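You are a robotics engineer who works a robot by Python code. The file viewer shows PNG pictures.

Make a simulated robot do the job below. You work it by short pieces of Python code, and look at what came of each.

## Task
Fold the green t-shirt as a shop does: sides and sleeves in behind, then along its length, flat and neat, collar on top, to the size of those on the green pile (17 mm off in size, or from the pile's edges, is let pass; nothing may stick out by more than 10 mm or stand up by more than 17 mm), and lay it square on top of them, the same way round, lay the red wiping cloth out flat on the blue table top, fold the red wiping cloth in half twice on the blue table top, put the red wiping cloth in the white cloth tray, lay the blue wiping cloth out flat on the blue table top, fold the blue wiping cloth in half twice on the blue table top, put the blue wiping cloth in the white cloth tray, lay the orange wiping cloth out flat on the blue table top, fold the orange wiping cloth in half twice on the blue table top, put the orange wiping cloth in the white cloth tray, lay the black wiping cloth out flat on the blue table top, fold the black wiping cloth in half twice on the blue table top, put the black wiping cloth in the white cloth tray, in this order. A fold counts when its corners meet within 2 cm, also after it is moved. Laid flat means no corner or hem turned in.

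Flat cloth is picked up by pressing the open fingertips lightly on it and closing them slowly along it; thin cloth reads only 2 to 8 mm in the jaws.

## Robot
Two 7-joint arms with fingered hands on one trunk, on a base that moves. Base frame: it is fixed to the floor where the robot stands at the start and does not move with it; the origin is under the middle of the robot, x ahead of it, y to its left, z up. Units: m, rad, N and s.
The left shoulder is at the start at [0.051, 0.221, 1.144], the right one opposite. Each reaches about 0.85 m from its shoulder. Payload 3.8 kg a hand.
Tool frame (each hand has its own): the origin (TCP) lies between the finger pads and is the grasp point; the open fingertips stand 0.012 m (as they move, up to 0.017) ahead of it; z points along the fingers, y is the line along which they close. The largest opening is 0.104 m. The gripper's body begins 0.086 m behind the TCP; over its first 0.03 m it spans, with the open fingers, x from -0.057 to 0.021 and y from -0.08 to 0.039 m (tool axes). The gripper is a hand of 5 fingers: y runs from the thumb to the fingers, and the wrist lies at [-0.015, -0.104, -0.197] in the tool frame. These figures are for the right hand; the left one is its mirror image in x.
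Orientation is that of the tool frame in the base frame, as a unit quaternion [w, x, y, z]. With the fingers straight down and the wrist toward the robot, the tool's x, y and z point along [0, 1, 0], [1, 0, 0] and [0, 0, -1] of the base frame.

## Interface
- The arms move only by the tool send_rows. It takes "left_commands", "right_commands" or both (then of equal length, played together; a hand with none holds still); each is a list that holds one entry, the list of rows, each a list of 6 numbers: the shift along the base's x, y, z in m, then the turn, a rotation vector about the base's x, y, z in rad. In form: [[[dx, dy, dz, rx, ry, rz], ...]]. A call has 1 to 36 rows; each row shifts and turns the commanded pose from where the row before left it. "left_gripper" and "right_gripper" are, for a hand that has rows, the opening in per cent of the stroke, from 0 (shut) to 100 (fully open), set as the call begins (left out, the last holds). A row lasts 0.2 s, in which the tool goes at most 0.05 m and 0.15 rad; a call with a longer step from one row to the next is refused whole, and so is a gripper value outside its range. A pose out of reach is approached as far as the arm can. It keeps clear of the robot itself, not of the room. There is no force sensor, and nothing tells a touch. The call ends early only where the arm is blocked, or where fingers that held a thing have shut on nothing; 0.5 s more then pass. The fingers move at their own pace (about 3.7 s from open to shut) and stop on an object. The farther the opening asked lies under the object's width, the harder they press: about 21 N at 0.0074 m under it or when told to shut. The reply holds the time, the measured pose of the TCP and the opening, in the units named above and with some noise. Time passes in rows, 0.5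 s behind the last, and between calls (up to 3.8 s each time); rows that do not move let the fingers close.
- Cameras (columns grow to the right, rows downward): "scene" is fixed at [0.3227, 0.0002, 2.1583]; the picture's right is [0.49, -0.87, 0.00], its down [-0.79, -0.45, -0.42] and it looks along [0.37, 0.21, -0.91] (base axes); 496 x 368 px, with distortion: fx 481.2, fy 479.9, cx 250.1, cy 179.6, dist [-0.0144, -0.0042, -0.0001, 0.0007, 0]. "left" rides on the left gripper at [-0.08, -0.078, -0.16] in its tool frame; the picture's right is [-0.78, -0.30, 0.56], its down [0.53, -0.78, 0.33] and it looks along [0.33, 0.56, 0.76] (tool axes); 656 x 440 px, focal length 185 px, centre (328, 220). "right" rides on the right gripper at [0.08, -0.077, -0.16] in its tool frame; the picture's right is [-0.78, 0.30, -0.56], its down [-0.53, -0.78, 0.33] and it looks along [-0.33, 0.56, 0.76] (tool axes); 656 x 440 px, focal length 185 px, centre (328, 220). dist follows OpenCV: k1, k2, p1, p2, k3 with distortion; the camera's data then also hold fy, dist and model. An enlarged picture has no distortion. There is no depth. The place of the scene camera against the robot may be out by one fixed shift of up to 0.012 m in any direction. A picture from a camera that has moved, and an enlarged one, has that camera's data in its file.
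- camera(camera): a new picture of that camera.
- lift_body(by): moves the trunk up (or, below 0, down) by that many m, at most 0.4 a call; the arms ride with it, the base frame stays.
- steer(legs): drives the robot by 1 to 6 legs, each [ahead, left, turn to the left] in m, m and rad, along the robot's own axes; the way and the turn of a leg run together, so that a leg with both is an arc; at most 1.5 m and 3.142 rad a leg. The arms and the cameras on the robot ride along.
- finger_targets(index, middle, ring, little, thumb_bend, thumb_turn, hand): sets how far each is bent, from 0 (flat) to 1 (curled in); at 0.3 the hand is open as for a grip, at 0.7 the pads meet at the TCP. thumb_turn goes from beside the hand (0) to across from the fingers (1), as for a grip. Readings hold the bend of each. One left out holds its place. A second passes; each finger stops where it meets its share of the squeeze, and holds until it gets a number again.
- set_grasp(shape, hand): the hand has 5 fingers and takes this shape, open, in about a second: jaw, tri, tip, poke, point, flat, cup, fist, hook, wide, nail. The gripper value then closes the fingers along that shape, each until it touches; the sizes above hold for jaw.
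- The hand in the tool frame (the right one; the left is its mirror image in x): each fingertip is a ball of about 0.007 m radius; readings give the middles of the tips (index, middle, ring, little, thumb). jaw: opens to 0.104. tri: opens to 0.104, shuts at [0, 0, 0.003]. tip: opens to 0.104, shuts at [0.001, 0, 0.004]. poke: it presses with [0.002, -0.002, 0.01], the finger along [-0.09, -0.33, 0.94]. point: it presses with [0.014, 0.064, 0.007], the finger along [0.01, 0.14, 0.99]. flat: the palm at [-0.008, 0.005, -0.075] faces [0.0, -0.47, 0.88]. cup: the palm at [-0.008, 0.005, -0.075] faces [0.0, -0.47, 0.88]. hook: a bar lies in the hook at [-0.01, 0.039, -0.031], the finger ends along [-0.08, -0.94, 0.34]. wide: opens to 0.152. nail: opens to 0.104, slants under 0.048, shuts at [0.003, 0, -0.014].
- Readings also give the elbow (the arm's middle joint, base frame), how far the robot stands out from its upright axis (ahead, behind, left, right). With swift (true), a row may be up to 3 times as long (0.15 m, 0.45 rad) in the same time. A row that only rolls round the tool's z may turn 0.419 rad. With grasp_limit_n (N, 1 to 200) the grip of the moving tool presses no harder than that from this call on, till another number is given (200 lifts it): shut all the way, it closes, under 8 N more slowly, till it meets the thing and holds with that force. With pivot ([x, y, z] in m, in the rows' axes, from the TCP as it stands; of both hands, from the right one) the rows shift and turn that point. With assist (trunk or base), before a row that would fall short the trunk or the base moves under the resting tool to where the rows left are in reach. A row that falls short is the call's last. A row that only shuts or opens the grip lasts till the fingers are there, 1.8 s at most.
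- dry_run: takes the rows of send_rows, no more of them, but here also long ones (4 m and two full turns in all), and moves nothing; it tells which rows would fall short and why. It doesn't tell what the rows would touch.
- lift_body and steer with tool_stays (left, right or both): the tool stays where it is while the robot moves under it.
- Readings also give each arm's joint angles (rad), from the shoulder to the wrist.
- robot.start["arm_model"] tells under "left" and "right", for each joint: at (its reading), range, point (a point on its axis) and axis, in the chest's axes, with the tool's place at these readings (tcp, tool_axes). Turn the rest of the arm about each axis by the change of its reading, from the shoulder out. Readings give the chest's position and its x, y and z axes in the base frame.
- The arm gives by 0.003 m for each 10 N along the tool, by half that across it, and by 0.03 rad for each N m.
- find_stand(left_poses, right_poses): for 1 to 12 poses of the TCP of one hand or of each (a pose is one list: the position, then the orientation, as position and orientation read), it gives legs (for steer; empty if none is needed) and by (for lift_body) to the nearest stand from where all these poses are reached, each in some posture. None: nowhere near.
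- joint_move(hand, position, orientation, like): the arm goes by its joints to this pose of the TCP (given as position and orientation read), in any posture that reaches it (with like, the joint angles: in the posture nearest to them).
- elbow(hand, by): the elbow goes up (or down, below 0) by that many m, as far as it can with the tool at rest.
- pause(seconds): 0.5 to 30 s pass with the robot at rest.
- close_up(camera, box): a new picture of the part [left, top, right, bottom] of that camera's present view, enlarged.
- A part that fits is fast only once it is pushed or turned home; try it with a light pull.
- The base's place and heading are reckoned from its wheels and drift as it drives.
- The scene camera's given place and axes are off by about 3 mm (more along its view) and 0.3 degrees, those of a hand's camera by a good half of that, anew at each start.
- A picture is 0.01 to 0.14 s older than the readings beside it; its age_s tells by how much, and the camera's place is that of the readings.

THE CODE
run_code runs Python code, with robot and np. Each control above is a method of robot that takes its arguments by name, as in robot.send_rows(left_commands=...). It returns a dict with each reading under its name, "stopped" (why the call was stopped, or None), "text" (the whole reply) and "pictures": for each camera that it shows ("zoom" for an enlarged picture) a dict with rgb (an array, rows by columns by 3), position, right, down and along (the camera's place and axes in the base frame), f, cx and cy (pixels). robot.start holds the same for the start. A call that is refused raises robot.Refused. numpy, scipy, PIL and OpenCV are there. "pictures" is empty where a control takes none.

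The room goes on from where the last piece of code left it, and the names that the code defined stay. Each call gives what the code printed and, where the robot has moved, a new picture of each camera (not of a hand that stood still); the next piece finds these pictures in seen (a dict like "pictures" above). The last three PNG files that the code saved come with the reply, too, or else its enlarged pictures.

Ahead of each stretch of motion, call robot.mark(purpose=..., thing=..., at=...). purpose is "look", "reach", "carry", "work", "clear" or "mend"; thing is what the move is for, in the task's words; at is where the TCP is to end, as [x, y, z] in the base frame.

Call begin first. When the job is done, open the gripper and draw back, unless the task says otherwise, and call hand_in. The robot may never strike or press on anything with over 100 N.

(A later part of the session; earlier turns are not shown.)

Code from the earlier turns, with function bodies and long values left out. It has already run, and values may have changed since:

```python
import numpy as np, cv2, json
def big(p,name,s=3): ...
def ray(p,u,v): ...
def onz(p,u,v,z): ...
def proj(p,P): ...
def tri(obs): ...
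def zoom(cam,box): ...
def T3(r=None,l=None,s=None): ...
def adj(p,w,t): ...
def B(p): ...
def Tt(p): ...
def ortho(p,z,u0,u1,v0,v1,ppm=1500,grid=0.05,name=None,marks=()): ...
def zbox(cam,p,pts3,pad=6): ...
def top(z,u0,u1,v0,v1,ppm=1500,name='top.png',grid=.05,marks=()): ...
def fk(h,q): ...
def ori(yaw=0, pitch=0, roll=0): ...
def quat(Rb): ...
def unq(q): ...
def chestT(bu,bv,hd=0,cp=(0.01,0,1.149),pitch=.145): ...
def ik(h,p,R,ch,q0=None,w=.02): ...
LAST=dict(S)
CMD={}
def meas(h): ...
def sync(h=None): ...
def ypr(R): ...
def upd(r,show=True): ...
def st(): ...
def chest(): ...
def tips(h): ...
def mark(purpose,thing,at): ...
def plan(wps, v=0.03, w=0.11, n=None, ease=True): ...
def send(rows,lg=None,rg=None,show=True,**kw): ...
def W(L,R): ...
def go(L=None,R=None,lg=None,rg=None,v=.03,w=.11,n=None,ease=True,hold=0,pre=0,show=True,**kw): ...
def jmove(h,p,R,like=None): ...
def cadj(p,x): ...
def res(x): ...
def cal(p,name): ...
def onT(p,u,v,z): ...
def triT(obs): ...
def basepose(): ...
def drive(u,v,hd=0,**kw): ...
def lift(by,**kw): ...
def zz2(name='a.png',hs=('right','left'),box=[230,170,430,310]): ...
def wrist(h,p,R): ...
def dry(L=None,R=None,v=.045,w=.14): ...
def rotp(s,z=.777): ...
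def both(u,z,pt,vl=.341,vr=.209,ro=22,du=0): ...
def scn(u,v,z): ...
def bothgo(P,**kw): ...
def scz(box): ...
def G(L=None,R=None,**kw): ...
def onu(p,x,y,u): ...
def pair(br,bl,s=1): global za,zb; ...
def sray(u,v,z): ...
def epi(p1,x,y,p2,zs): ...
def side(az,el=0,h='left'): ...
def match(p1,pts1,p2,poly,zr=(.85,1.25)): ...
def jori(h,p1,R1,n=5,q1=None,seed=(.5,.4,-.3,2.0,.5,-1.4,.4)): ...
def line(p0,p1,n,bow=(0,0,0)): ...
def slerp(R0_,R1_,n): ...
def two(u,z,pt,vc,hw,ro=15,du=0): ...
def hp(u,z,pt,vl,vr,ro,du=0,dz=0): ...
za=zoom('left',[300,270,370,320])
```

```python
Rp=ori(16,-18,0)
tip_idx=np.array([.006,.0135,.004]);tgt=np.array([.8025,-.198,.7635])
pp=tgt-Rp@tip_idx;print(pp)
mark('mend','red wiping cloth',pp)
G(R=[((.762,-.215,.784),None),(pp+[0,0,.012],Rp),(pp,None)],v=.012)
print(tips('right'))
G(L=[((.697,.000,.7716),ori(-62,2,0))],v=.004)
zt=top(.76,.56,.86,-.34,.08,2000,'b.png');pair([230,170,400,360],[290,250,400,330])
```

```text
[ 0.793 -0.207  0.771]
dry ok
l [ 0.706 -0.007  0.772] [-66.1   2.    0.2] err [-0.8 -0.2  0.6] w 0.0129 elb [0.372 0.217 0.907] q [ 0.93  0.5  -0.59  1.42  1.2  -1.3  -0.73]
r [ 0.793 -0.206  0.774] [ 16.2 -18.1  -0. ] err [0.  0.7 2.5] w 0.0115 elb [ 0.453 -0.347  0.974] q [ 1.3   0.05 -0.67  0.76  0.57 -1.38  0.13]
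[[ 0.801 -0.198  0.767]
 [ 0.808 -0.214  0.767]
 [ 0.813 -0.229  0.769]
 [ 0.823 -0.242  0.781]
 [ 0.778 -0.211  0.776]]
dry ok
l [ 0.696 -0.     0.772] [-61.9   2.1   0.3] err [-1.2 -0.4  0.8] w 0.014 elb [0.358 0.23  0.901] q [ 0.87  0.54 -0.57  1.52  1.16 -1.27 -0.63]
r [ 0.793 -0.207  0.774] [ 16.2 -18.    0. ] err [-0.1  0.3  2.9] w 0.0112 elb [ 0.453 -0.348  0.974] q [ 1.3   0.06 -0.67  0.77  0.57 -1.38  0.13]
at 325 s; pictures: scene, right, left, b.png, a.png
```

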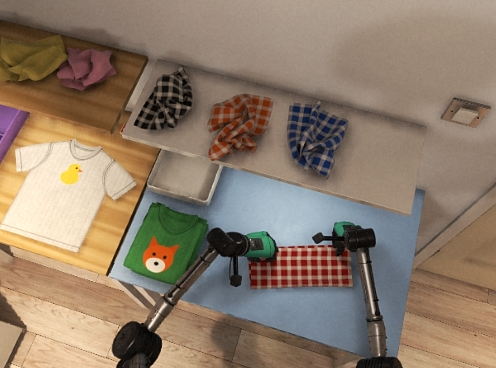

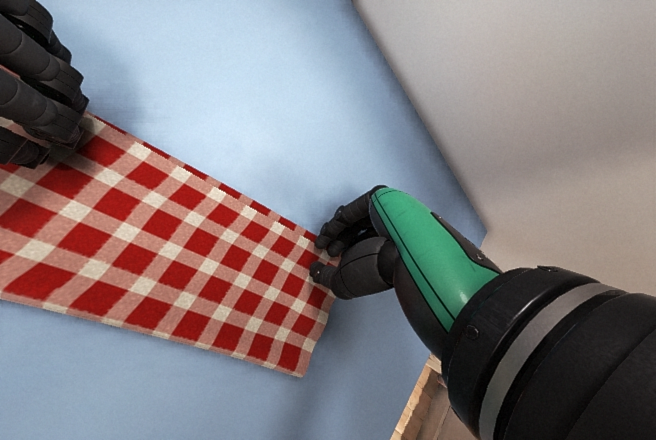

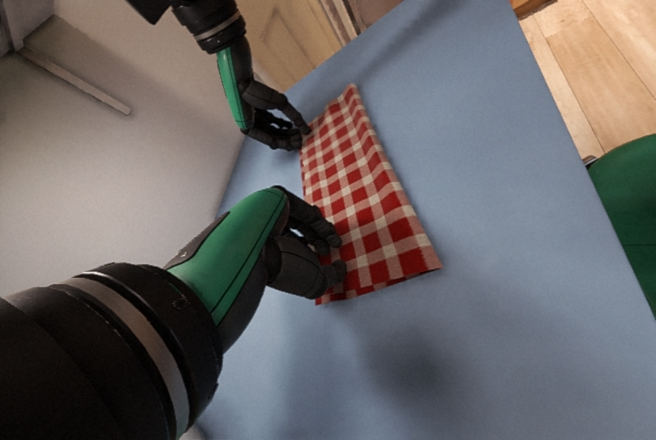

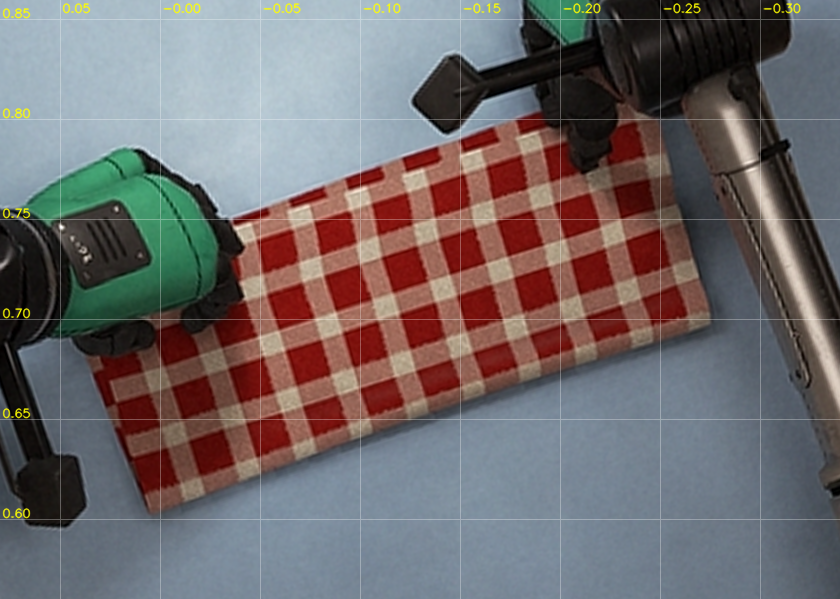

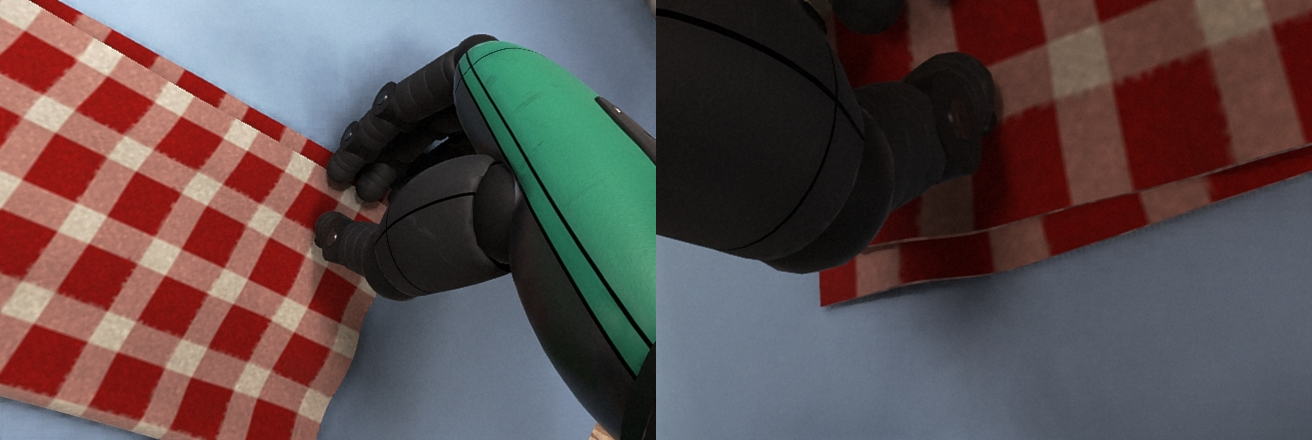

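```python
def rigid(pts,c0,c1,ang,s):
    a=np.radians(ang)*s;M=np.array([[np.cos(a),-np.sin(a)],[np.sin(a),np.cos(a)]])
    return [np.array(c0)*(1-s)+np.array(c1)*s+M@(np.array(p)-c0) for p in pts]
F=np.array([.603,.004]);e1=np.array([.324,-.946]);n2=np.array([.946,.324])
c0=F+.1485*e1+.061*n2;c1=np.array([.497+.1485,-.16])
tipR=np.array(LAST['right_fingertips'][0]);pL=CMD['left'][0][:2];pR=tips('right')[0][:2]
L=[];Rr=[]
for s in np.linspace(0,1,7)[1:]:
    a,b=rigid([pL,pR],c0,c1,71.1,s);k=min(1,s*2)
    L.append(((*a,.7712),ori(-62+71*s,2)));R_=ori(16+24*s,-18+10*k,-12*k);Rr.append((np.array([*b,.7652])-R_@tipR,R_))
print(L[-1][0],Rr[-1][0])
mark('work','red wiping cloth',Rr[-1][0])
G(L,Rr,v=.014,w=.09)
zt=top(.76,.46,.84,-.34,.02,2000,'b.png');pair([100,130,400,440],[230,130,520,400])
```

```text
(np.float64(0.5312470512906232), np.float64(-0.13337605964150823), 0.7712) [ 0.746 -0.11   0.772]
dry ok
l [ 0.531 -0.134  0.772] [9.  2.3 0.2] err [-0.7 -0.3  1.2] w 0.0123 elb [0.279 0.121 0.815] q [ 0.49  0.18 -0.93  2.14 -0.28 -1.83  0.99]
r [ 0.746 -0.11   0.773] [ 40.  -8. -12.] err [-0.2  0.4  0.5] w 0.0112 elb [ 0.427 -0.354  0.927] q [ 1.13  0.09 -0.87  1.22  0.5  -1.31  0.  ]
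at 329 s; pictures: scene, right, left, b.png, a.png
```

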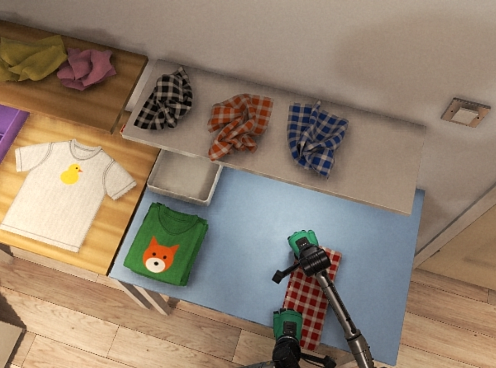

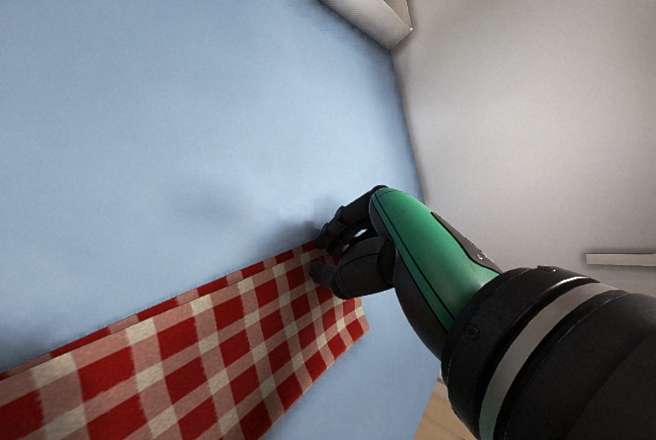

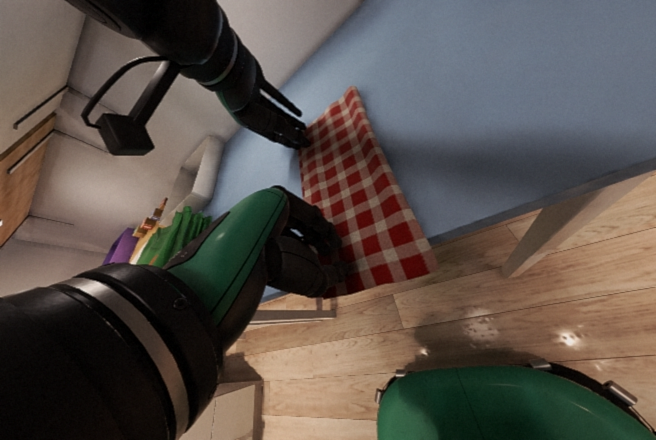

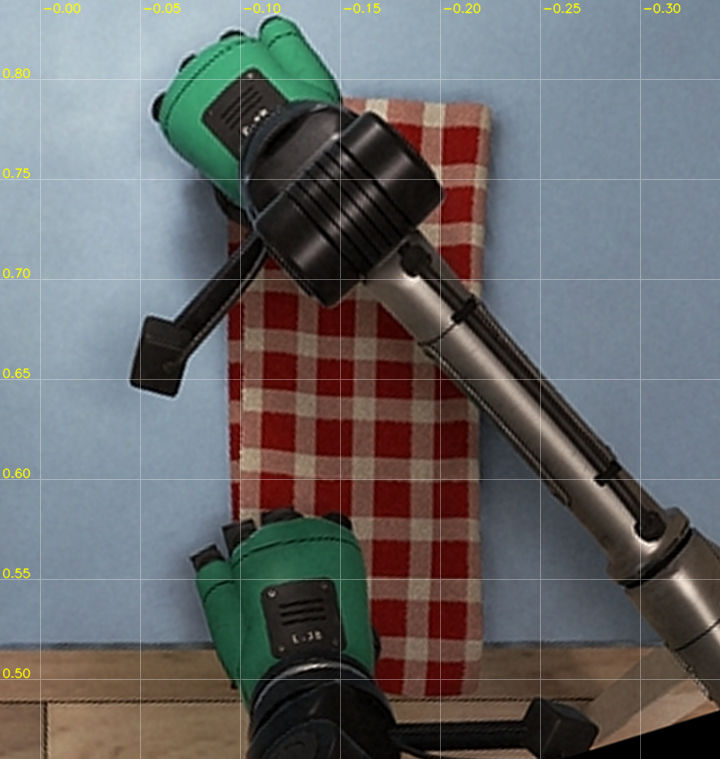

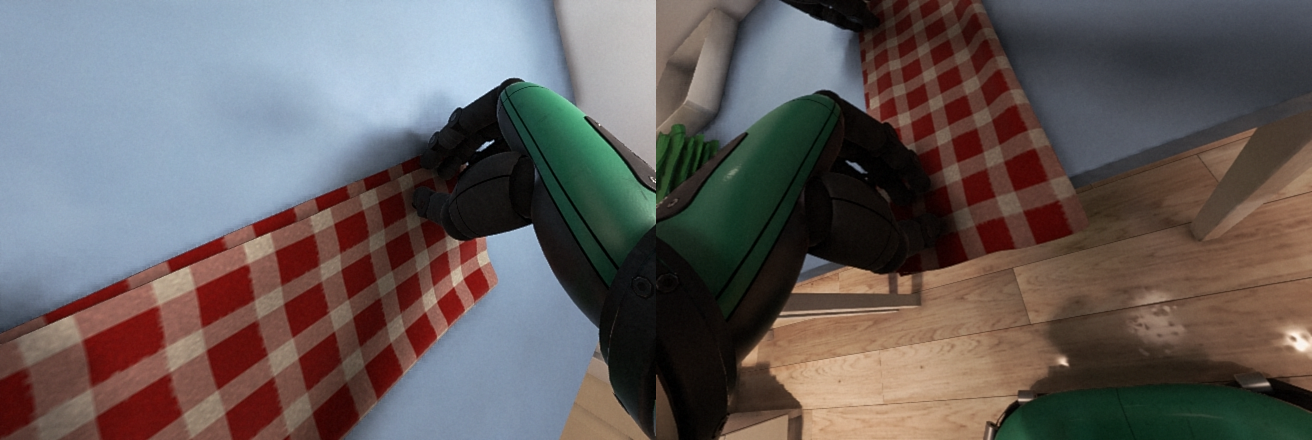

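```python
vl,vr=-.118,-.201
mark('reach','red wiping cloth',(.51,vr,.77))
L=[((.531,-.134,.79),ori(5,8,-5)),((.535,-.11,.80),ori(0,35,-18)),((.50,vl+.004,.79),ori(0,55,-26)),((.497,vl,.755),ori(0,63,-26)),((.521,vl,.746),ori(0,63,-26))]
Rr=[((.74,-.115,.795),ori(38,-3,-8)),((.61,-.225,.822),ori(10,35,18)),((.505,vr-.008,.795),ori(0,55,26)),((.497,vr,.755),ori(0,63,26)),((.521,vr,.746),ori(0,63,26))]
G(L,Rr,lg=58,rg=58,v=.03)
zs_=zz2(box=[200,150,480,400]);zt=top(.76,.46,.84,-.30,-.02,2000,'b.png',marks=list(tips('left'))+list(tips('right')))
```

```text
dry ok
l [ 0.521 -0.118  0.746] [  0.4  63.1 -26.4] err [-0.1 -0.5  0.2] w 0.0591 elb [0.182 0.256 0.847] q [ 0.17  0.69 -1.11  1.94 -1.84 -0.9   2.34]
r [ 0.52  -0.2    0.747] [ 0.3 63.1 25.5] err [-0.5  0.6  0.7] w 0.0616 elb [ 0.025 -0.389  0.845] q [-0.46  0.15 -0.23  1.99 -0.19  0.48  0.36]
at 334 s; pictures: scene, right, left, a.png, b.png
```

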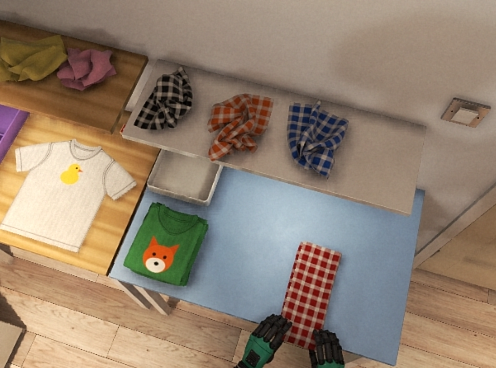

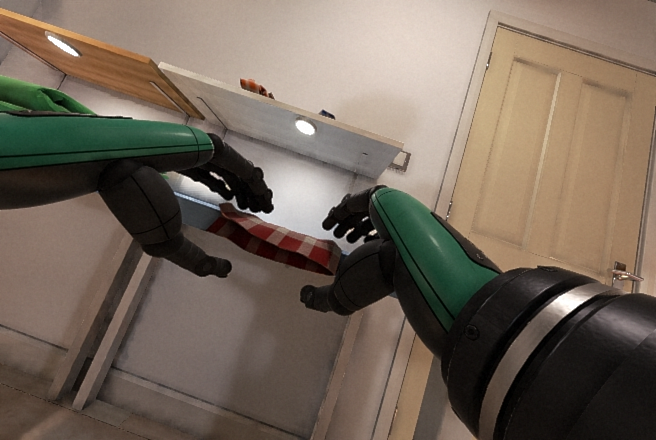

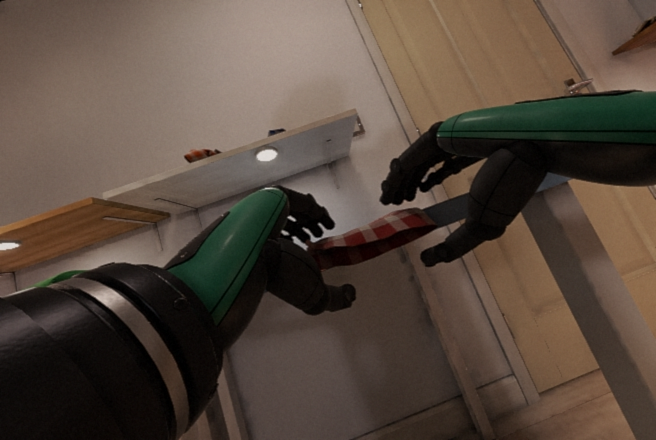

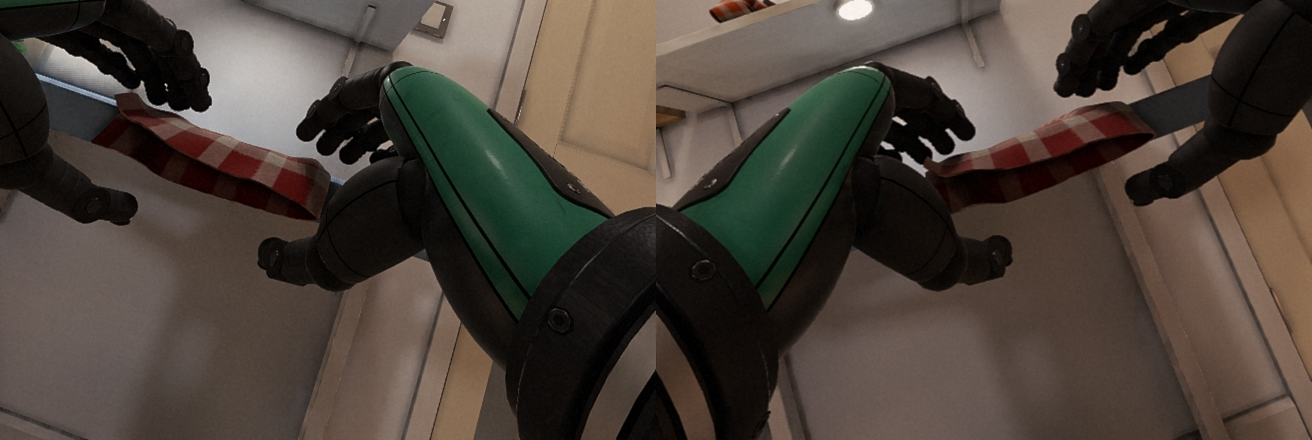

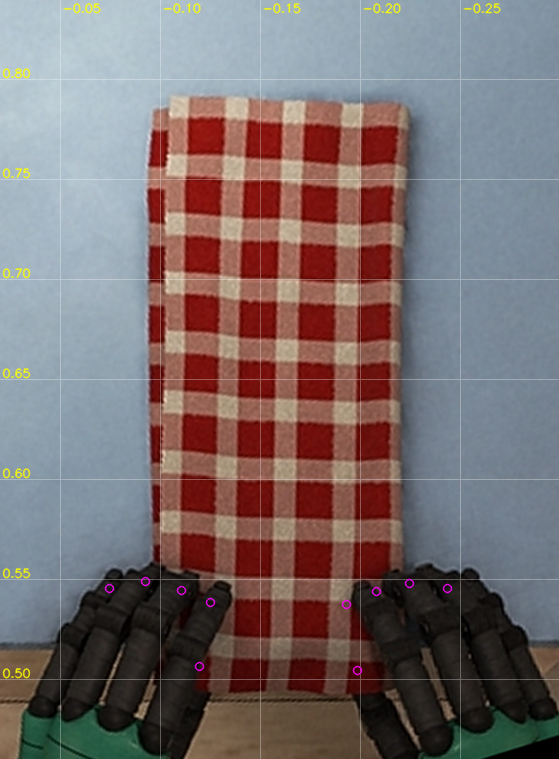

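```python
vl,vr=-.117,-.199
mark('work','red wiping cloth',(.76,vr,.787))
bothgo([hp(.510,.771,63,vl,vr,26)],lg=0,rg=0,n=11,ease=False,hold=2,show=False)
print(LAST['left_fingertips'],LAST['right_fingertips'])
bothgo([hp(.52,.792,57,vl,vr,26),hp(.55,.825,42,vl,vr,26),hp(.60,.858,20,vl,vr,26),hp(.66,.86,0,vl,vr,26),hp(.72,.825,-15,vl,vr,26),hp(.75,.793,-22,vl,vr,26)],v=.02)
pair([150,150,450,440],[206,150,506,440]);zt=top(.762,.56,.84,-.30,-.02,2500,'b.png')
```

```text
dry ok
[[-0.0042, 0.0054, 0.0053], [0.0107, 0.0041, 0.0049], [0.0285, -0.0003, -0.0004], [0.0425, 0.0017, -0.0126], [0.0019, -0.0086, 0.0041]] [[0.006, 0.0029, 0.004], [-0.0127, -0.0002, 0.0036], [-0.0274, -0.0016, -0.0002], [-0.0432, 0.0021, -0.0125], [-0.0005, -0.0102, 0.0036]]
dry ok
l [ 0.75  -0.117  0.793] [  0.1 -21.9 -25.9] err [-0.   0.2  0.2] w 0.0 elb [0.429 0.136 0.94 ] q [ 1.17  0.22 -0.76  1.13  0.89 -1.34  0.78]
r [ 0.75  -0.199  0.793] [  0.3 -22.   26.1] err [0.  0.2 0.5] w 0.0 elb [ 0.414 -0.399  0.913] q [ 1.03  0.21 -0.46  1.2   0.73 -1.48  0.61]
at 341 s; pictures: scene, right, left, a.png, b.png
```

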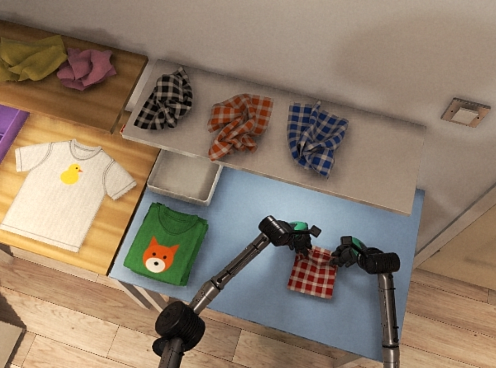

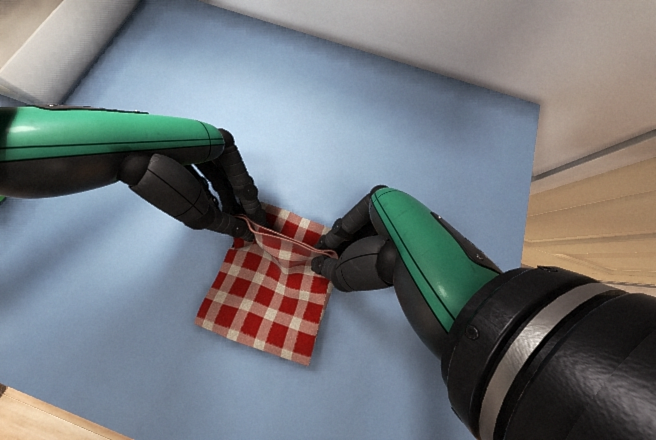

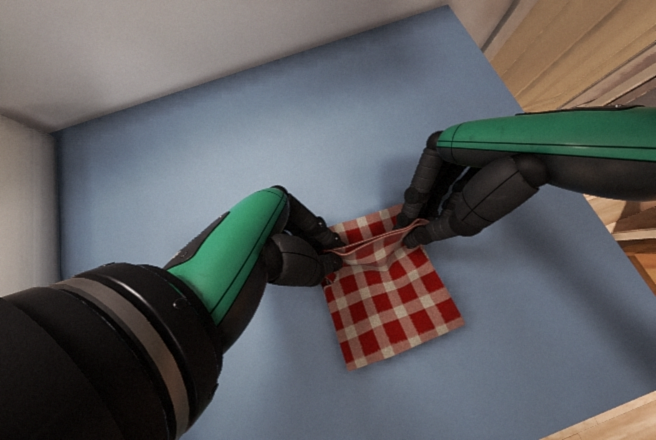

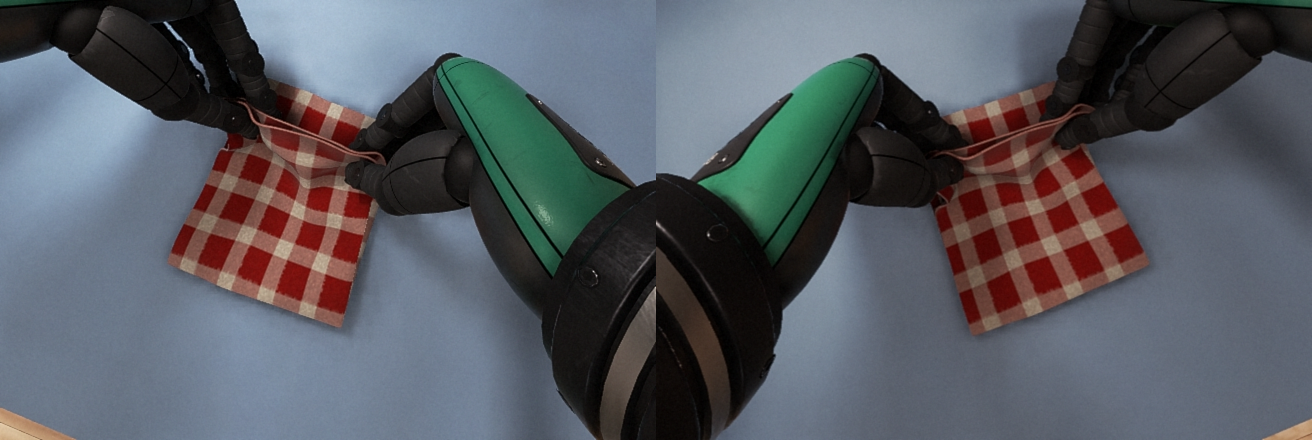

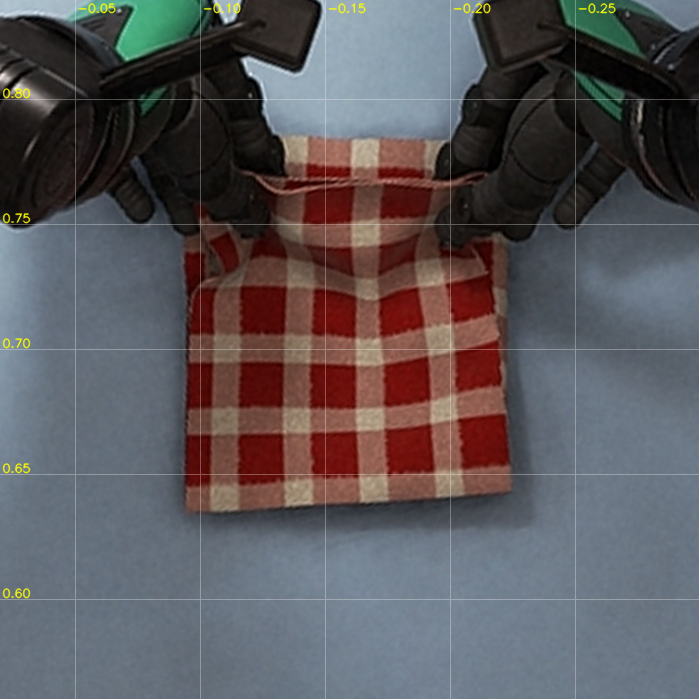

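```python
bothgo([hp(.760,.786,-25,vl,vr,26,.008)],v=.007,show=False)
mark('clear','red wiping cloth',(.79,vr,.80))
bothgo([hp(.765,.788,-22,vl,vr,26,.008),hp(.785,.788,-10,vl,vr,26,.006),hp(.80,.792,-3,vl,vr,26,.004)],lg=26,rg=26,v=.009,pre=4)
pair([200,170,420,400],[236,170,456,400]);zt=top(.762,.58,.86,-.30,-.02,2500,'b.png')
```

```text
dry ok
dry ok
l [ 0.804 -0.117  0.793] [ -0.2  -2.9 -25.7] err [-0.1  0.2  0.8] w 0.0263 elb [0.422 0.141 0.93 ] q [ 1.12  0.24 -0.78  1.16  0.73 -1.03  0.72]
r [ 0.796 -0.198  0.792] [ 0.3 -3.1 26. ] err [-0.3  0.8  0. ] w 0.0283 elb [ 0.4   -0.413  0.902] q [ 0.97  0.27 -0.52  1.27  0.67 -1.14  0.56]
at 346 s; pictures: scene, right, left, a.png, b.png
```

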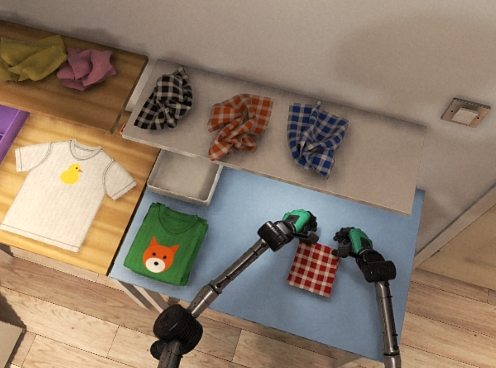

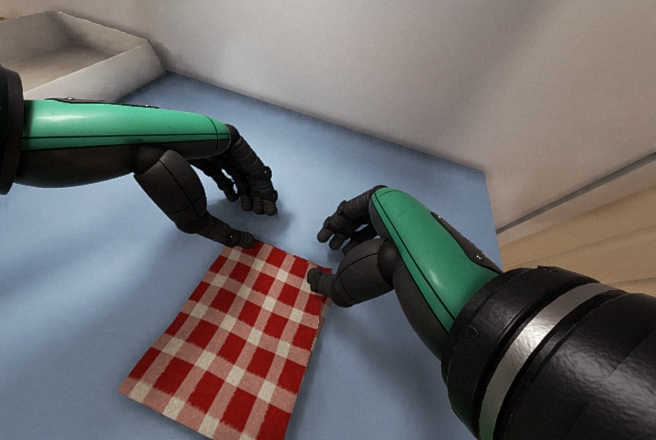

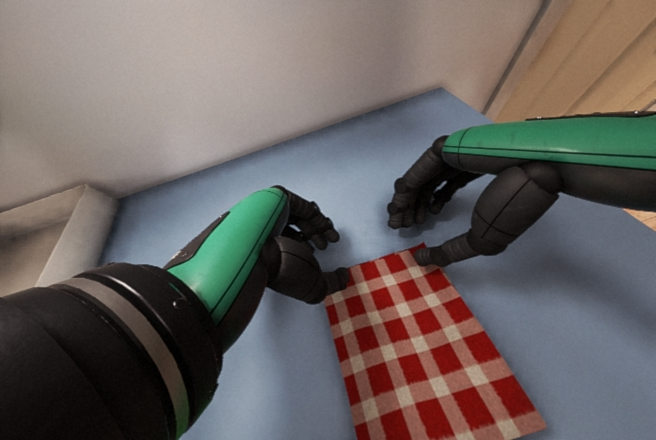

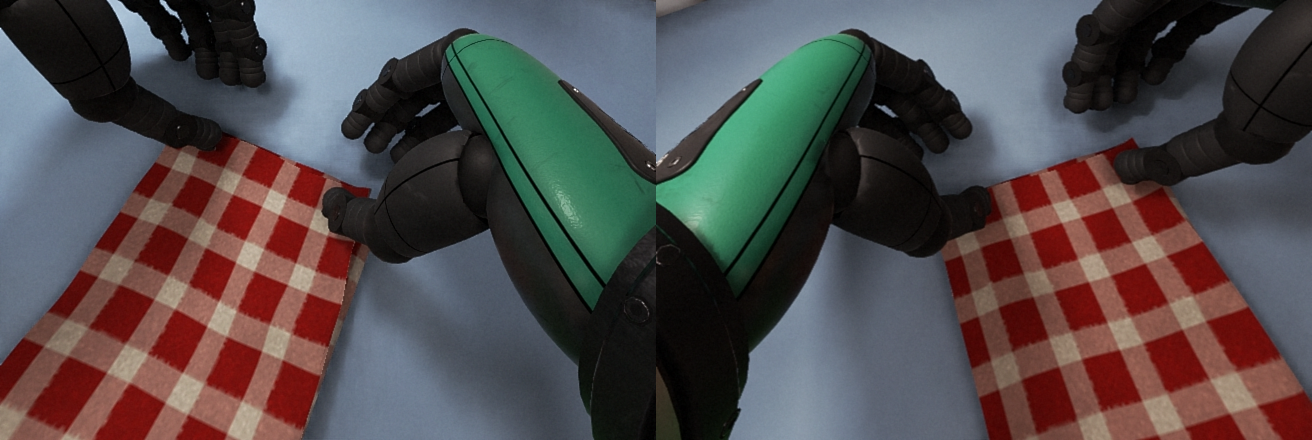

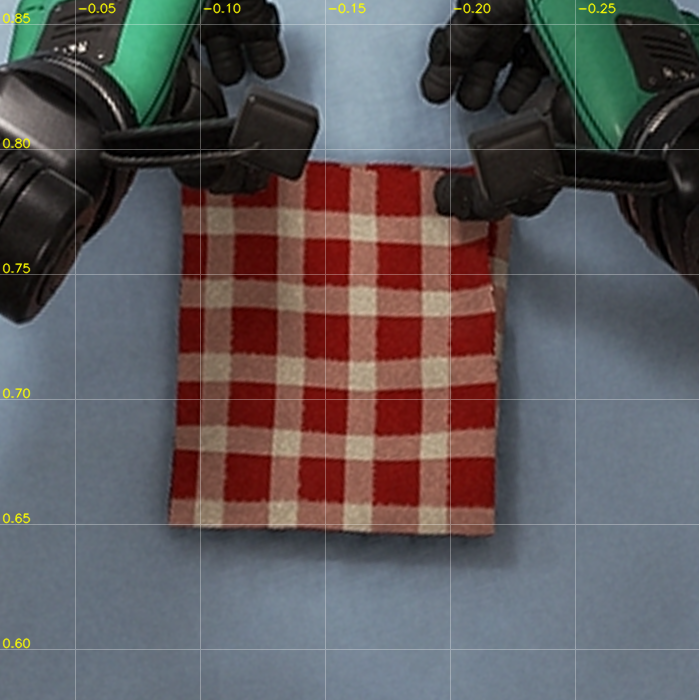

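```python
mark('clear','red wiping cloth',(.72,-.22,.84))
G(L=[((.805,-.112,.815),None),((.74,-.02,.835),ori(-10,10,-20)),((.66,.03,.835),ori(-15,25,-15))],R=[((.797,-.203,.815),None),((.77,-.225,.835),ori(0,0,15)),((.74,-.23,.835),ori(0,2,6))],rg=70,v=.028)
zt=top(.764,.62,.83,-.26,-.05,3200,'b.png',grid=.02);pair([170,170,330,330],[340,140,520,300])
```

```text
dry ok
l [0.66  0.03  0.836] [-15.1  25.2 -15. ] err [0.2 0.5 0.6] w 0.0263 elb [0.244 0.335 0.939] q [ 0.46  1.03 -0.49  2.12  0.68 -0.61  0.65]
r [ 0.74  -0.23   0.836] [0. 2. 6.] err [-0.4  0.4  1.1] w 0.072 elb [ 0.386 -0.45   0.902] q [ 0.95  0.41 -0.64  1.69  0.43 -1.44  0.7 ]
at 349 s; pictures: scene, right, left, b.png, a.png
```

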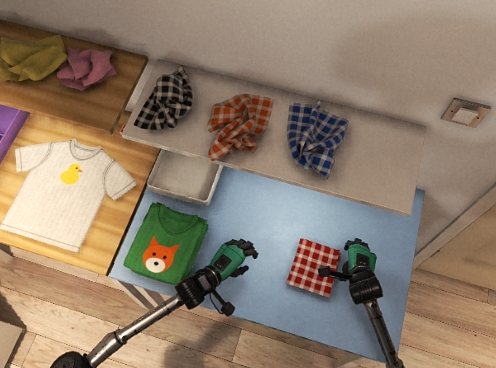

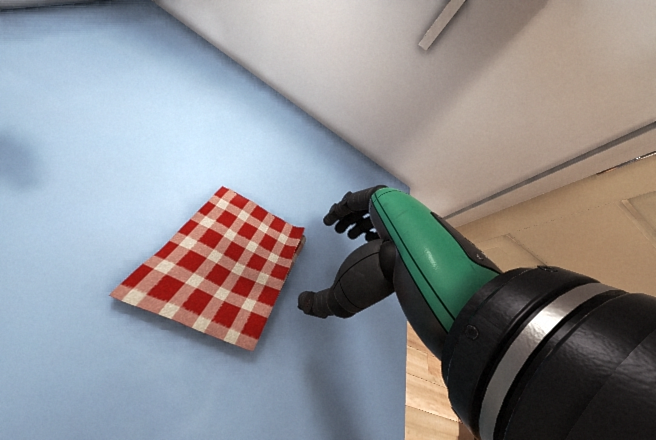

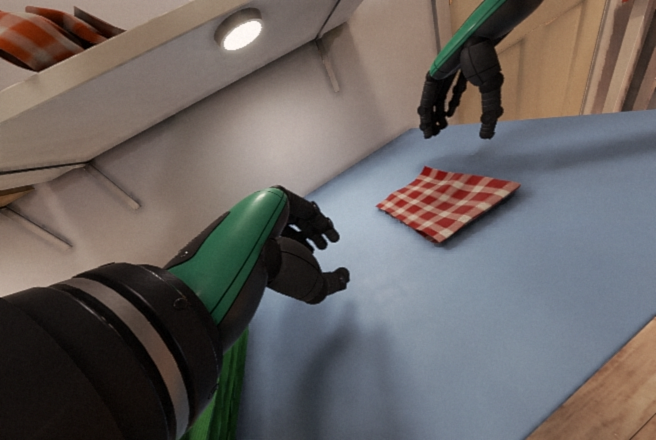

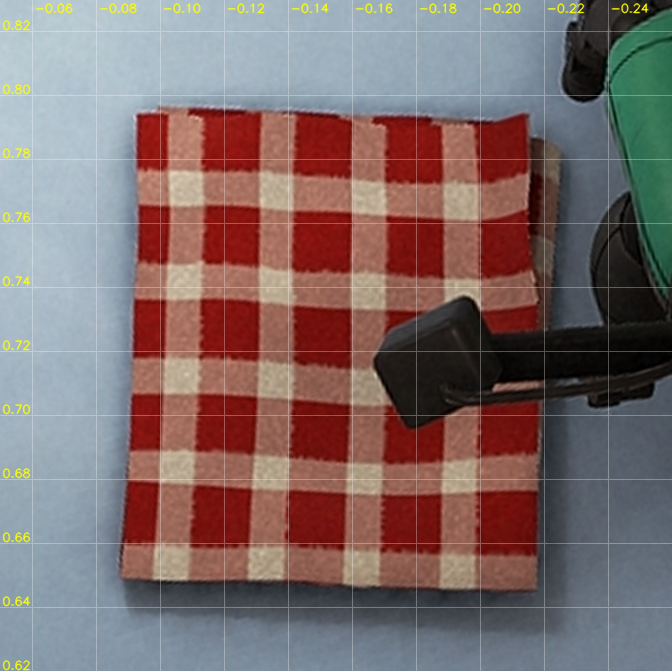

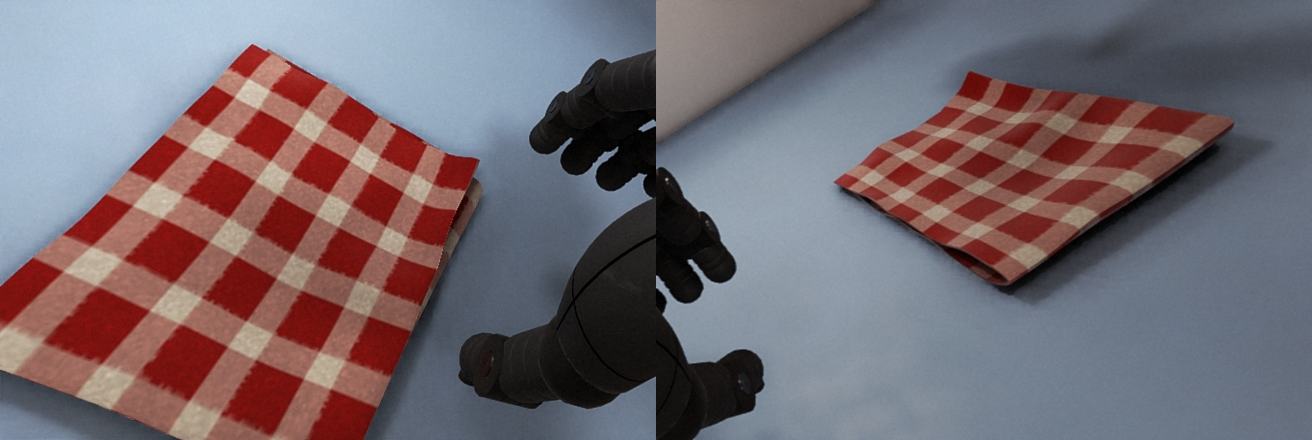

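```python
c0=np.array([.721,-.155]);c1=np.array([.559,-.04])
mark('reach','red wiping cloth',(*c0,.773))
G(R=[((.725,-.175,.81),ori(-4,2,2)),((*c0,.793),ori(-5,1)),((*c0,.773),None)],L=[((.60,.07,.825),ori(-10,40,-10)),((.57,.11,.82),ori(-8,45,-8)),((.55,.13,.815),ori(-5,50,-5))],v=.016)
mark('carry','red wiping cloth',(*c1,.773))
G(R=[((*(c0+(c1-c0)*s),.773),ori(-5+95*k,1)) for s,k in((.25,.3),(.5,.62),(.75,.9),(1,1))],v=.016,w=.1)
zt=top(.764,.46,.70,-.16,.08,2600,'b.png',grid=.02);pair([150,130,480,400],[340,140,600,360])
```

```text
dry ok
l [0.55  0.13  0.816] [-5.  50.1 -4.8] err [ 0.5 -0.3  1.3] w 0.0263 elb [0.013 0.227 0.891] q [-0.6   0.47  0.21  2.37 -0.21 -0.05  0.74]
r [ 0.721 -0.154  0.774] [-4.8  1.2  0. ] err [-0.2  1.1  1.5] w 0.072 elb [ 0.393 -0.393  0.889] q [ 0.95  0.22 -0.85  1.56  0.16 -1.48  0.9 ]
dry ok
l [0.55  0.13  0.816] [-5.  50.1 -4.8] err [ 0.5 -0.3  1.2] w 0.0263 elb [0.013 0.227 0.891] q [-0.6   0.47  0.21  2.37 -0.21 -0.05  0.74]
r [ 0.558 -0.039  0.774] [89.9  0.9  0.2] err [-0.9  0.6  1.2] w 0.072 elb [ 0.397 -0.416  0.898] q [ 0.99  0.31 -1.    1.69  1.16 -1.27 -0.51]
at 358 s; pictures: scene, right, left, b.png, a.png
```

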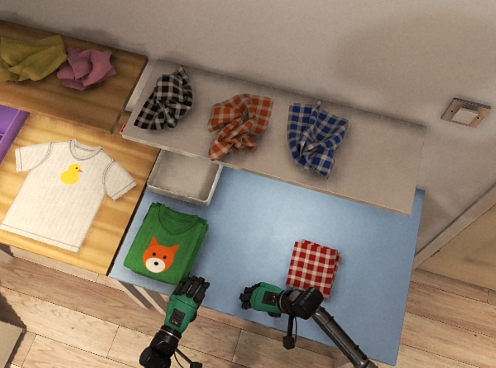

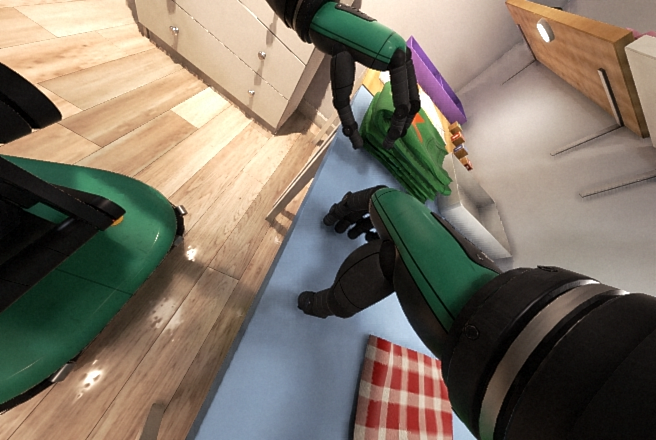

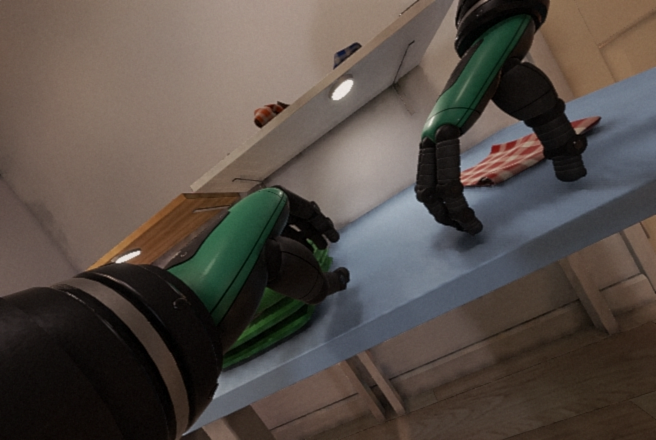

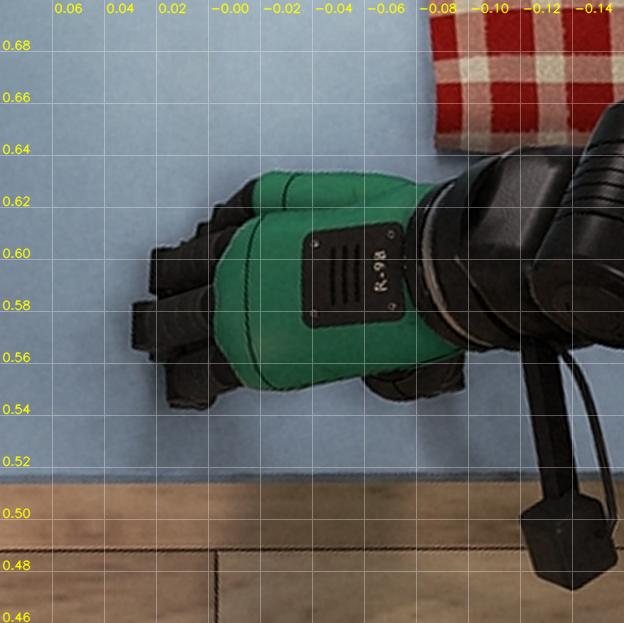

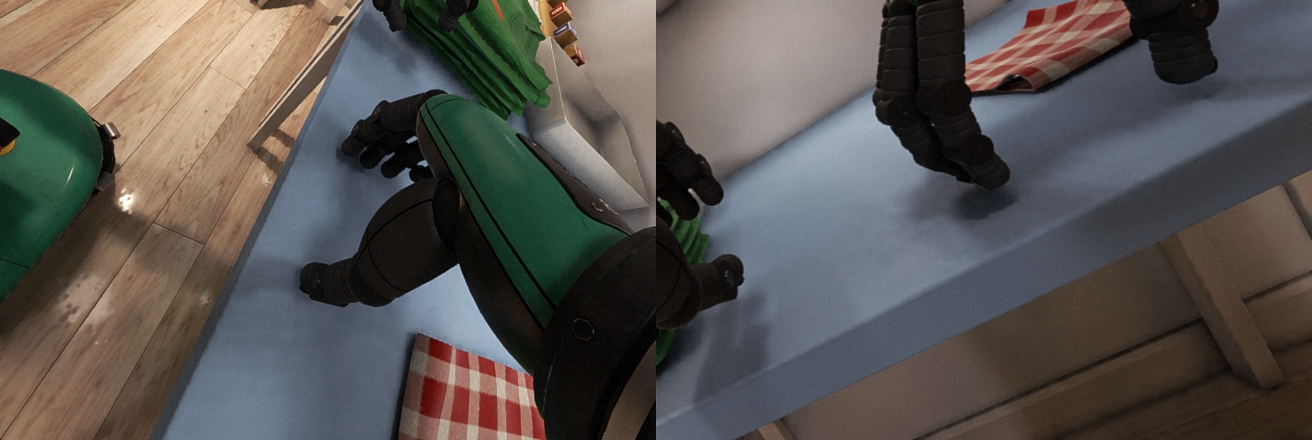

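```python
st()
top(0.762,0.48,0.85,-0.30,0.10,2200,'t.png')
```

```text
l [0.55  0.13  0.816] [-5.  50.1 -4.8] err [ 0.5 -0.3  1.2] w 0.0263 elb [0.013 0.227 0.891] q [-0.6   0.47  0.21  2.37 -0.21 -0.05  0.74]
r [ 0.558 -0.039  0.774] [89.9  0.9  0.2] err [-0.9  0.6  1.2] w 0.072 elb [ 0.397 -0.416  0.898] q [ 0.99  0.31 -1.    1.69  1.16 -1.27 -0.51]
at 358 s; pictures: t.png
```

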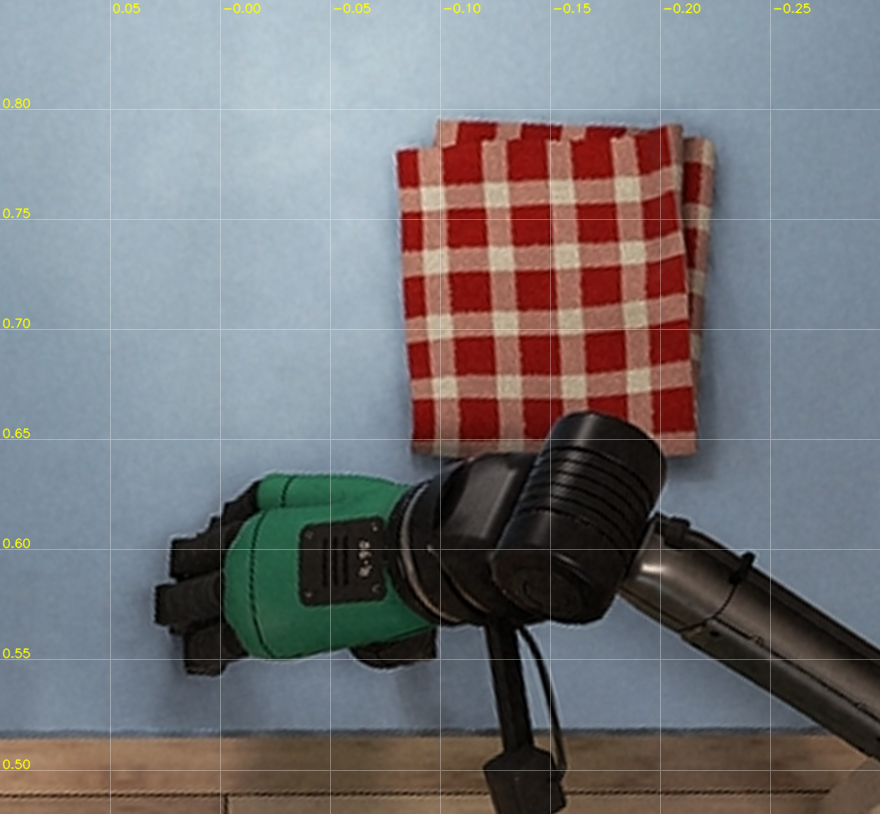

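```python
import inspect
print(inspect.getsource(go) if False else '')
top(0.762,0.74,0.83,-0.25,-0.05,5000,'t.png',grid=0.01)
pl=robot.camera(camera='left')['pictures']['left']; pr=robot.camera(camera='right')['pictures']['right']
from PIL import Image
Image.fromarray(np.hstack([pr['rgb'],pl['rgb']])).save('h.png')
```

```text
at 358 s; pictures: t.png, h.png
```

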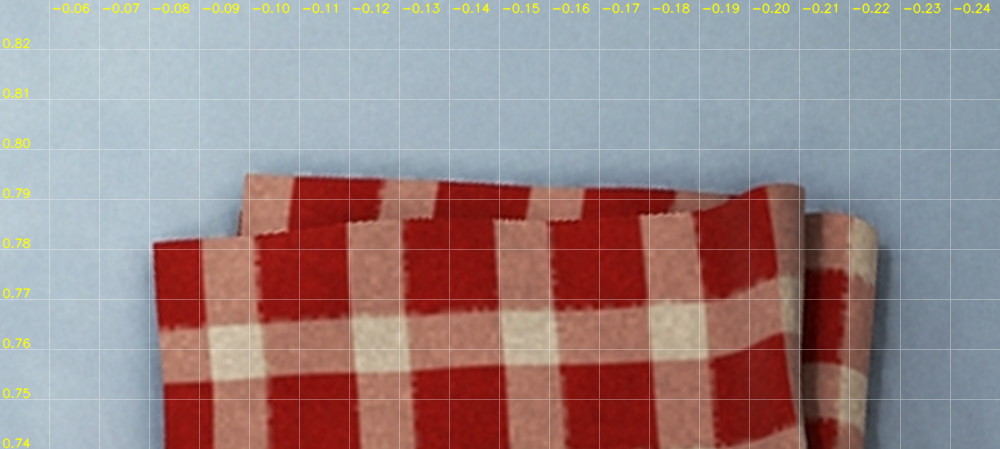

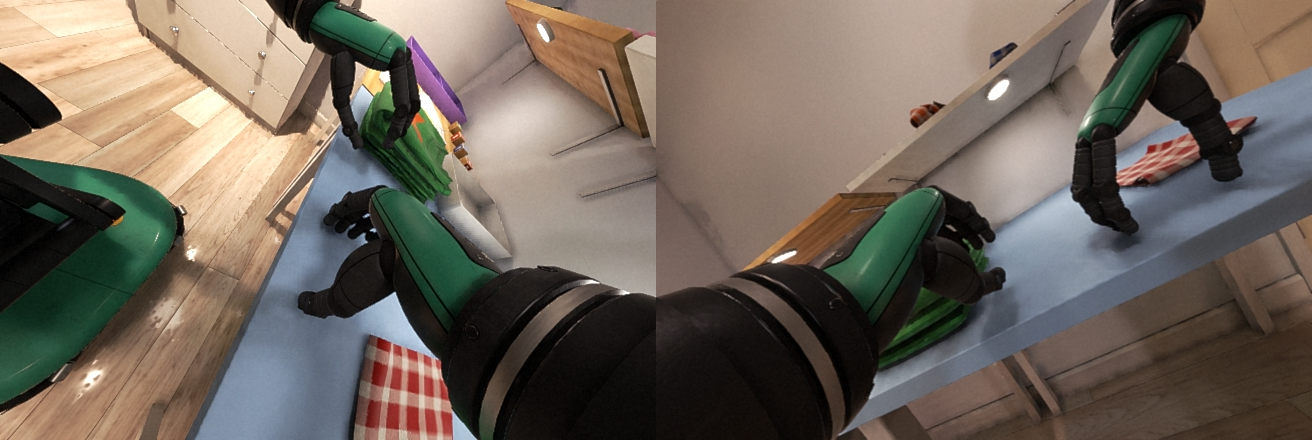

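```python
print(type(LAST), list(LAST.keys())[:40])
print(CMD)
print(tips('right')); print(tips('left'))
import dis
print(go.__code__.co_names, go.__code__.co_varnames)
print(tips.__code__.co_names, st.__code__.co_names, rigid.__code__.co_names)
print(rigid([(0.72,-0.155)],(0.72,-0.155),(0.559,-0.04),90,0.5))
```

```text
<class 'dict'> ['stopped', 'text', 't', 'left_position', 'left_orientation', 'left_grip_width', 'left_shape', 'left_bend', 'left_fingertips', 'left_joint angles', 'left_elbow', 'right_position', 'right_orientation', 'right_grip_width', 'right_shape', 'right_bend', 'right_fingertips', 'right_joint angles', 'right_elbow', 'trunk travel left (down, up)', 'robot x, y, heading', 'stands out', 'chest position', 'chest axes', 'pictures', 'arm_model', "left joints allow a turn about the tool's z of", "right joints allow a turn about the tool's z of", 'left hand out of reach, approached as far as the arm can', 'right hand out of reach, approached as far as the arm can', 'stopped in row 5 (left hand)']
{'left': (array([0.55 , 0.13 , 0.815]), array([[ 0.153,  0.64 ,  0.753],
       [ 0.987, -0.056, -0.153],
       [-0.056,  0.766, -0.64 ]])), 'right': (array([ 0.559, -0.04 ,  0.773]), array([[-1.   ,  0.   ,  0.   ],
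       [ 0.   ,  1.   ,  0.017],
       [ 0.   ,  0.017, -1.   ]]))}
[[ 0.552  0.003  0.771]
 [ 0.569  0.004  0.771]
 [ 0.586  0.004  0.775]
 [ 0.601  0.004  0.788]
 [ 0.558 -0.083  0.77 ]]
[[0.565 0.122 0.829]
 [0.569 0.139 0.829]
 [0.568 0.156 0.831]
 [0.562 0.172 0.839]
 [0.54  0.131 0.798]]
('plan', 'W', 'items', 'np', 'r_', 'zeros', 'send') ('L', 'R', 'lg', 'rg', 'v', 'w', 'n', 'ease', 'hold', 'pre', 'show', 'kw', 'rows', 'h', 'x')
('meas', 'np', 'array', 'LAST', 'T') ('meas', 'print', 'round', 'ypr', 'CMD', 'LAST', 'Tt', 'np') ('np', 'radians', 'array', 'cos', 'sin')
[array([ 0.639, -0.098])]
at 358 s; pictures: none, as the robot has not moved
```

```python
def tipoff(h):
    p,R=meas(h); return (tips(h)-p)@R
print(np.round(tipoff('right'),4))
TO=tipoff('right')
def at_tip(off,p,R): return (np.array(p,float)-R@off,R)
Rm=ori(5,18,0)
p0=np.array([0.769,-0.0835,0.7665])
mark('mend','red wiping cloth',at_tip(TO[4],p0,Rm)[0])
path=[((0.575,-0.045,0.805),ori(80,3)),((0.68,-0.07,0.83),ori(40,12)),at_tip(TO[4],p0+[-0.008,0,0.03],Rm),at_tip(TO[4],p0+[0,0,0.008],Rm)]
G(R=path,v=0.04,w=0.13)
zz2('a.png',('right',),[230,170,430,310])
top(0.762,0.66,0.86,-0.25,-0.0,3000,'t.png',grid=0.02,marks=[tuple(tips('right')[4][:2])])
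```

```text
[[ 0.006  0.042  0.004]
 [-0.011  0.043  0.004]
 [-0.028  0.044 -0.001]
 [-0.043  0.044 -0.013]
 [-0.    -0.044  0.003]]
dry ok
l [0.55  0.13  0.816] [-5.  50.1 -4.8] err [ 0.5 -0.2  1.2] w 0.0263 elb [0.012 0.227 0.891] q [-0.6   0.47  0.22  2.37 -0.21 -0.05  0.74]
r [ 0.809 -0.079  0.793] [ 5.2 17.7  0.1] err [-0.3  1.1  1.7] w 0.072 elb [ 0.412 -0.33   0.906] q [ 1.04  0.01 -0.85  1.2  -0.05 -1.06  0.82]
at 361 s; pictures: scene, right, a.png, t.png
```

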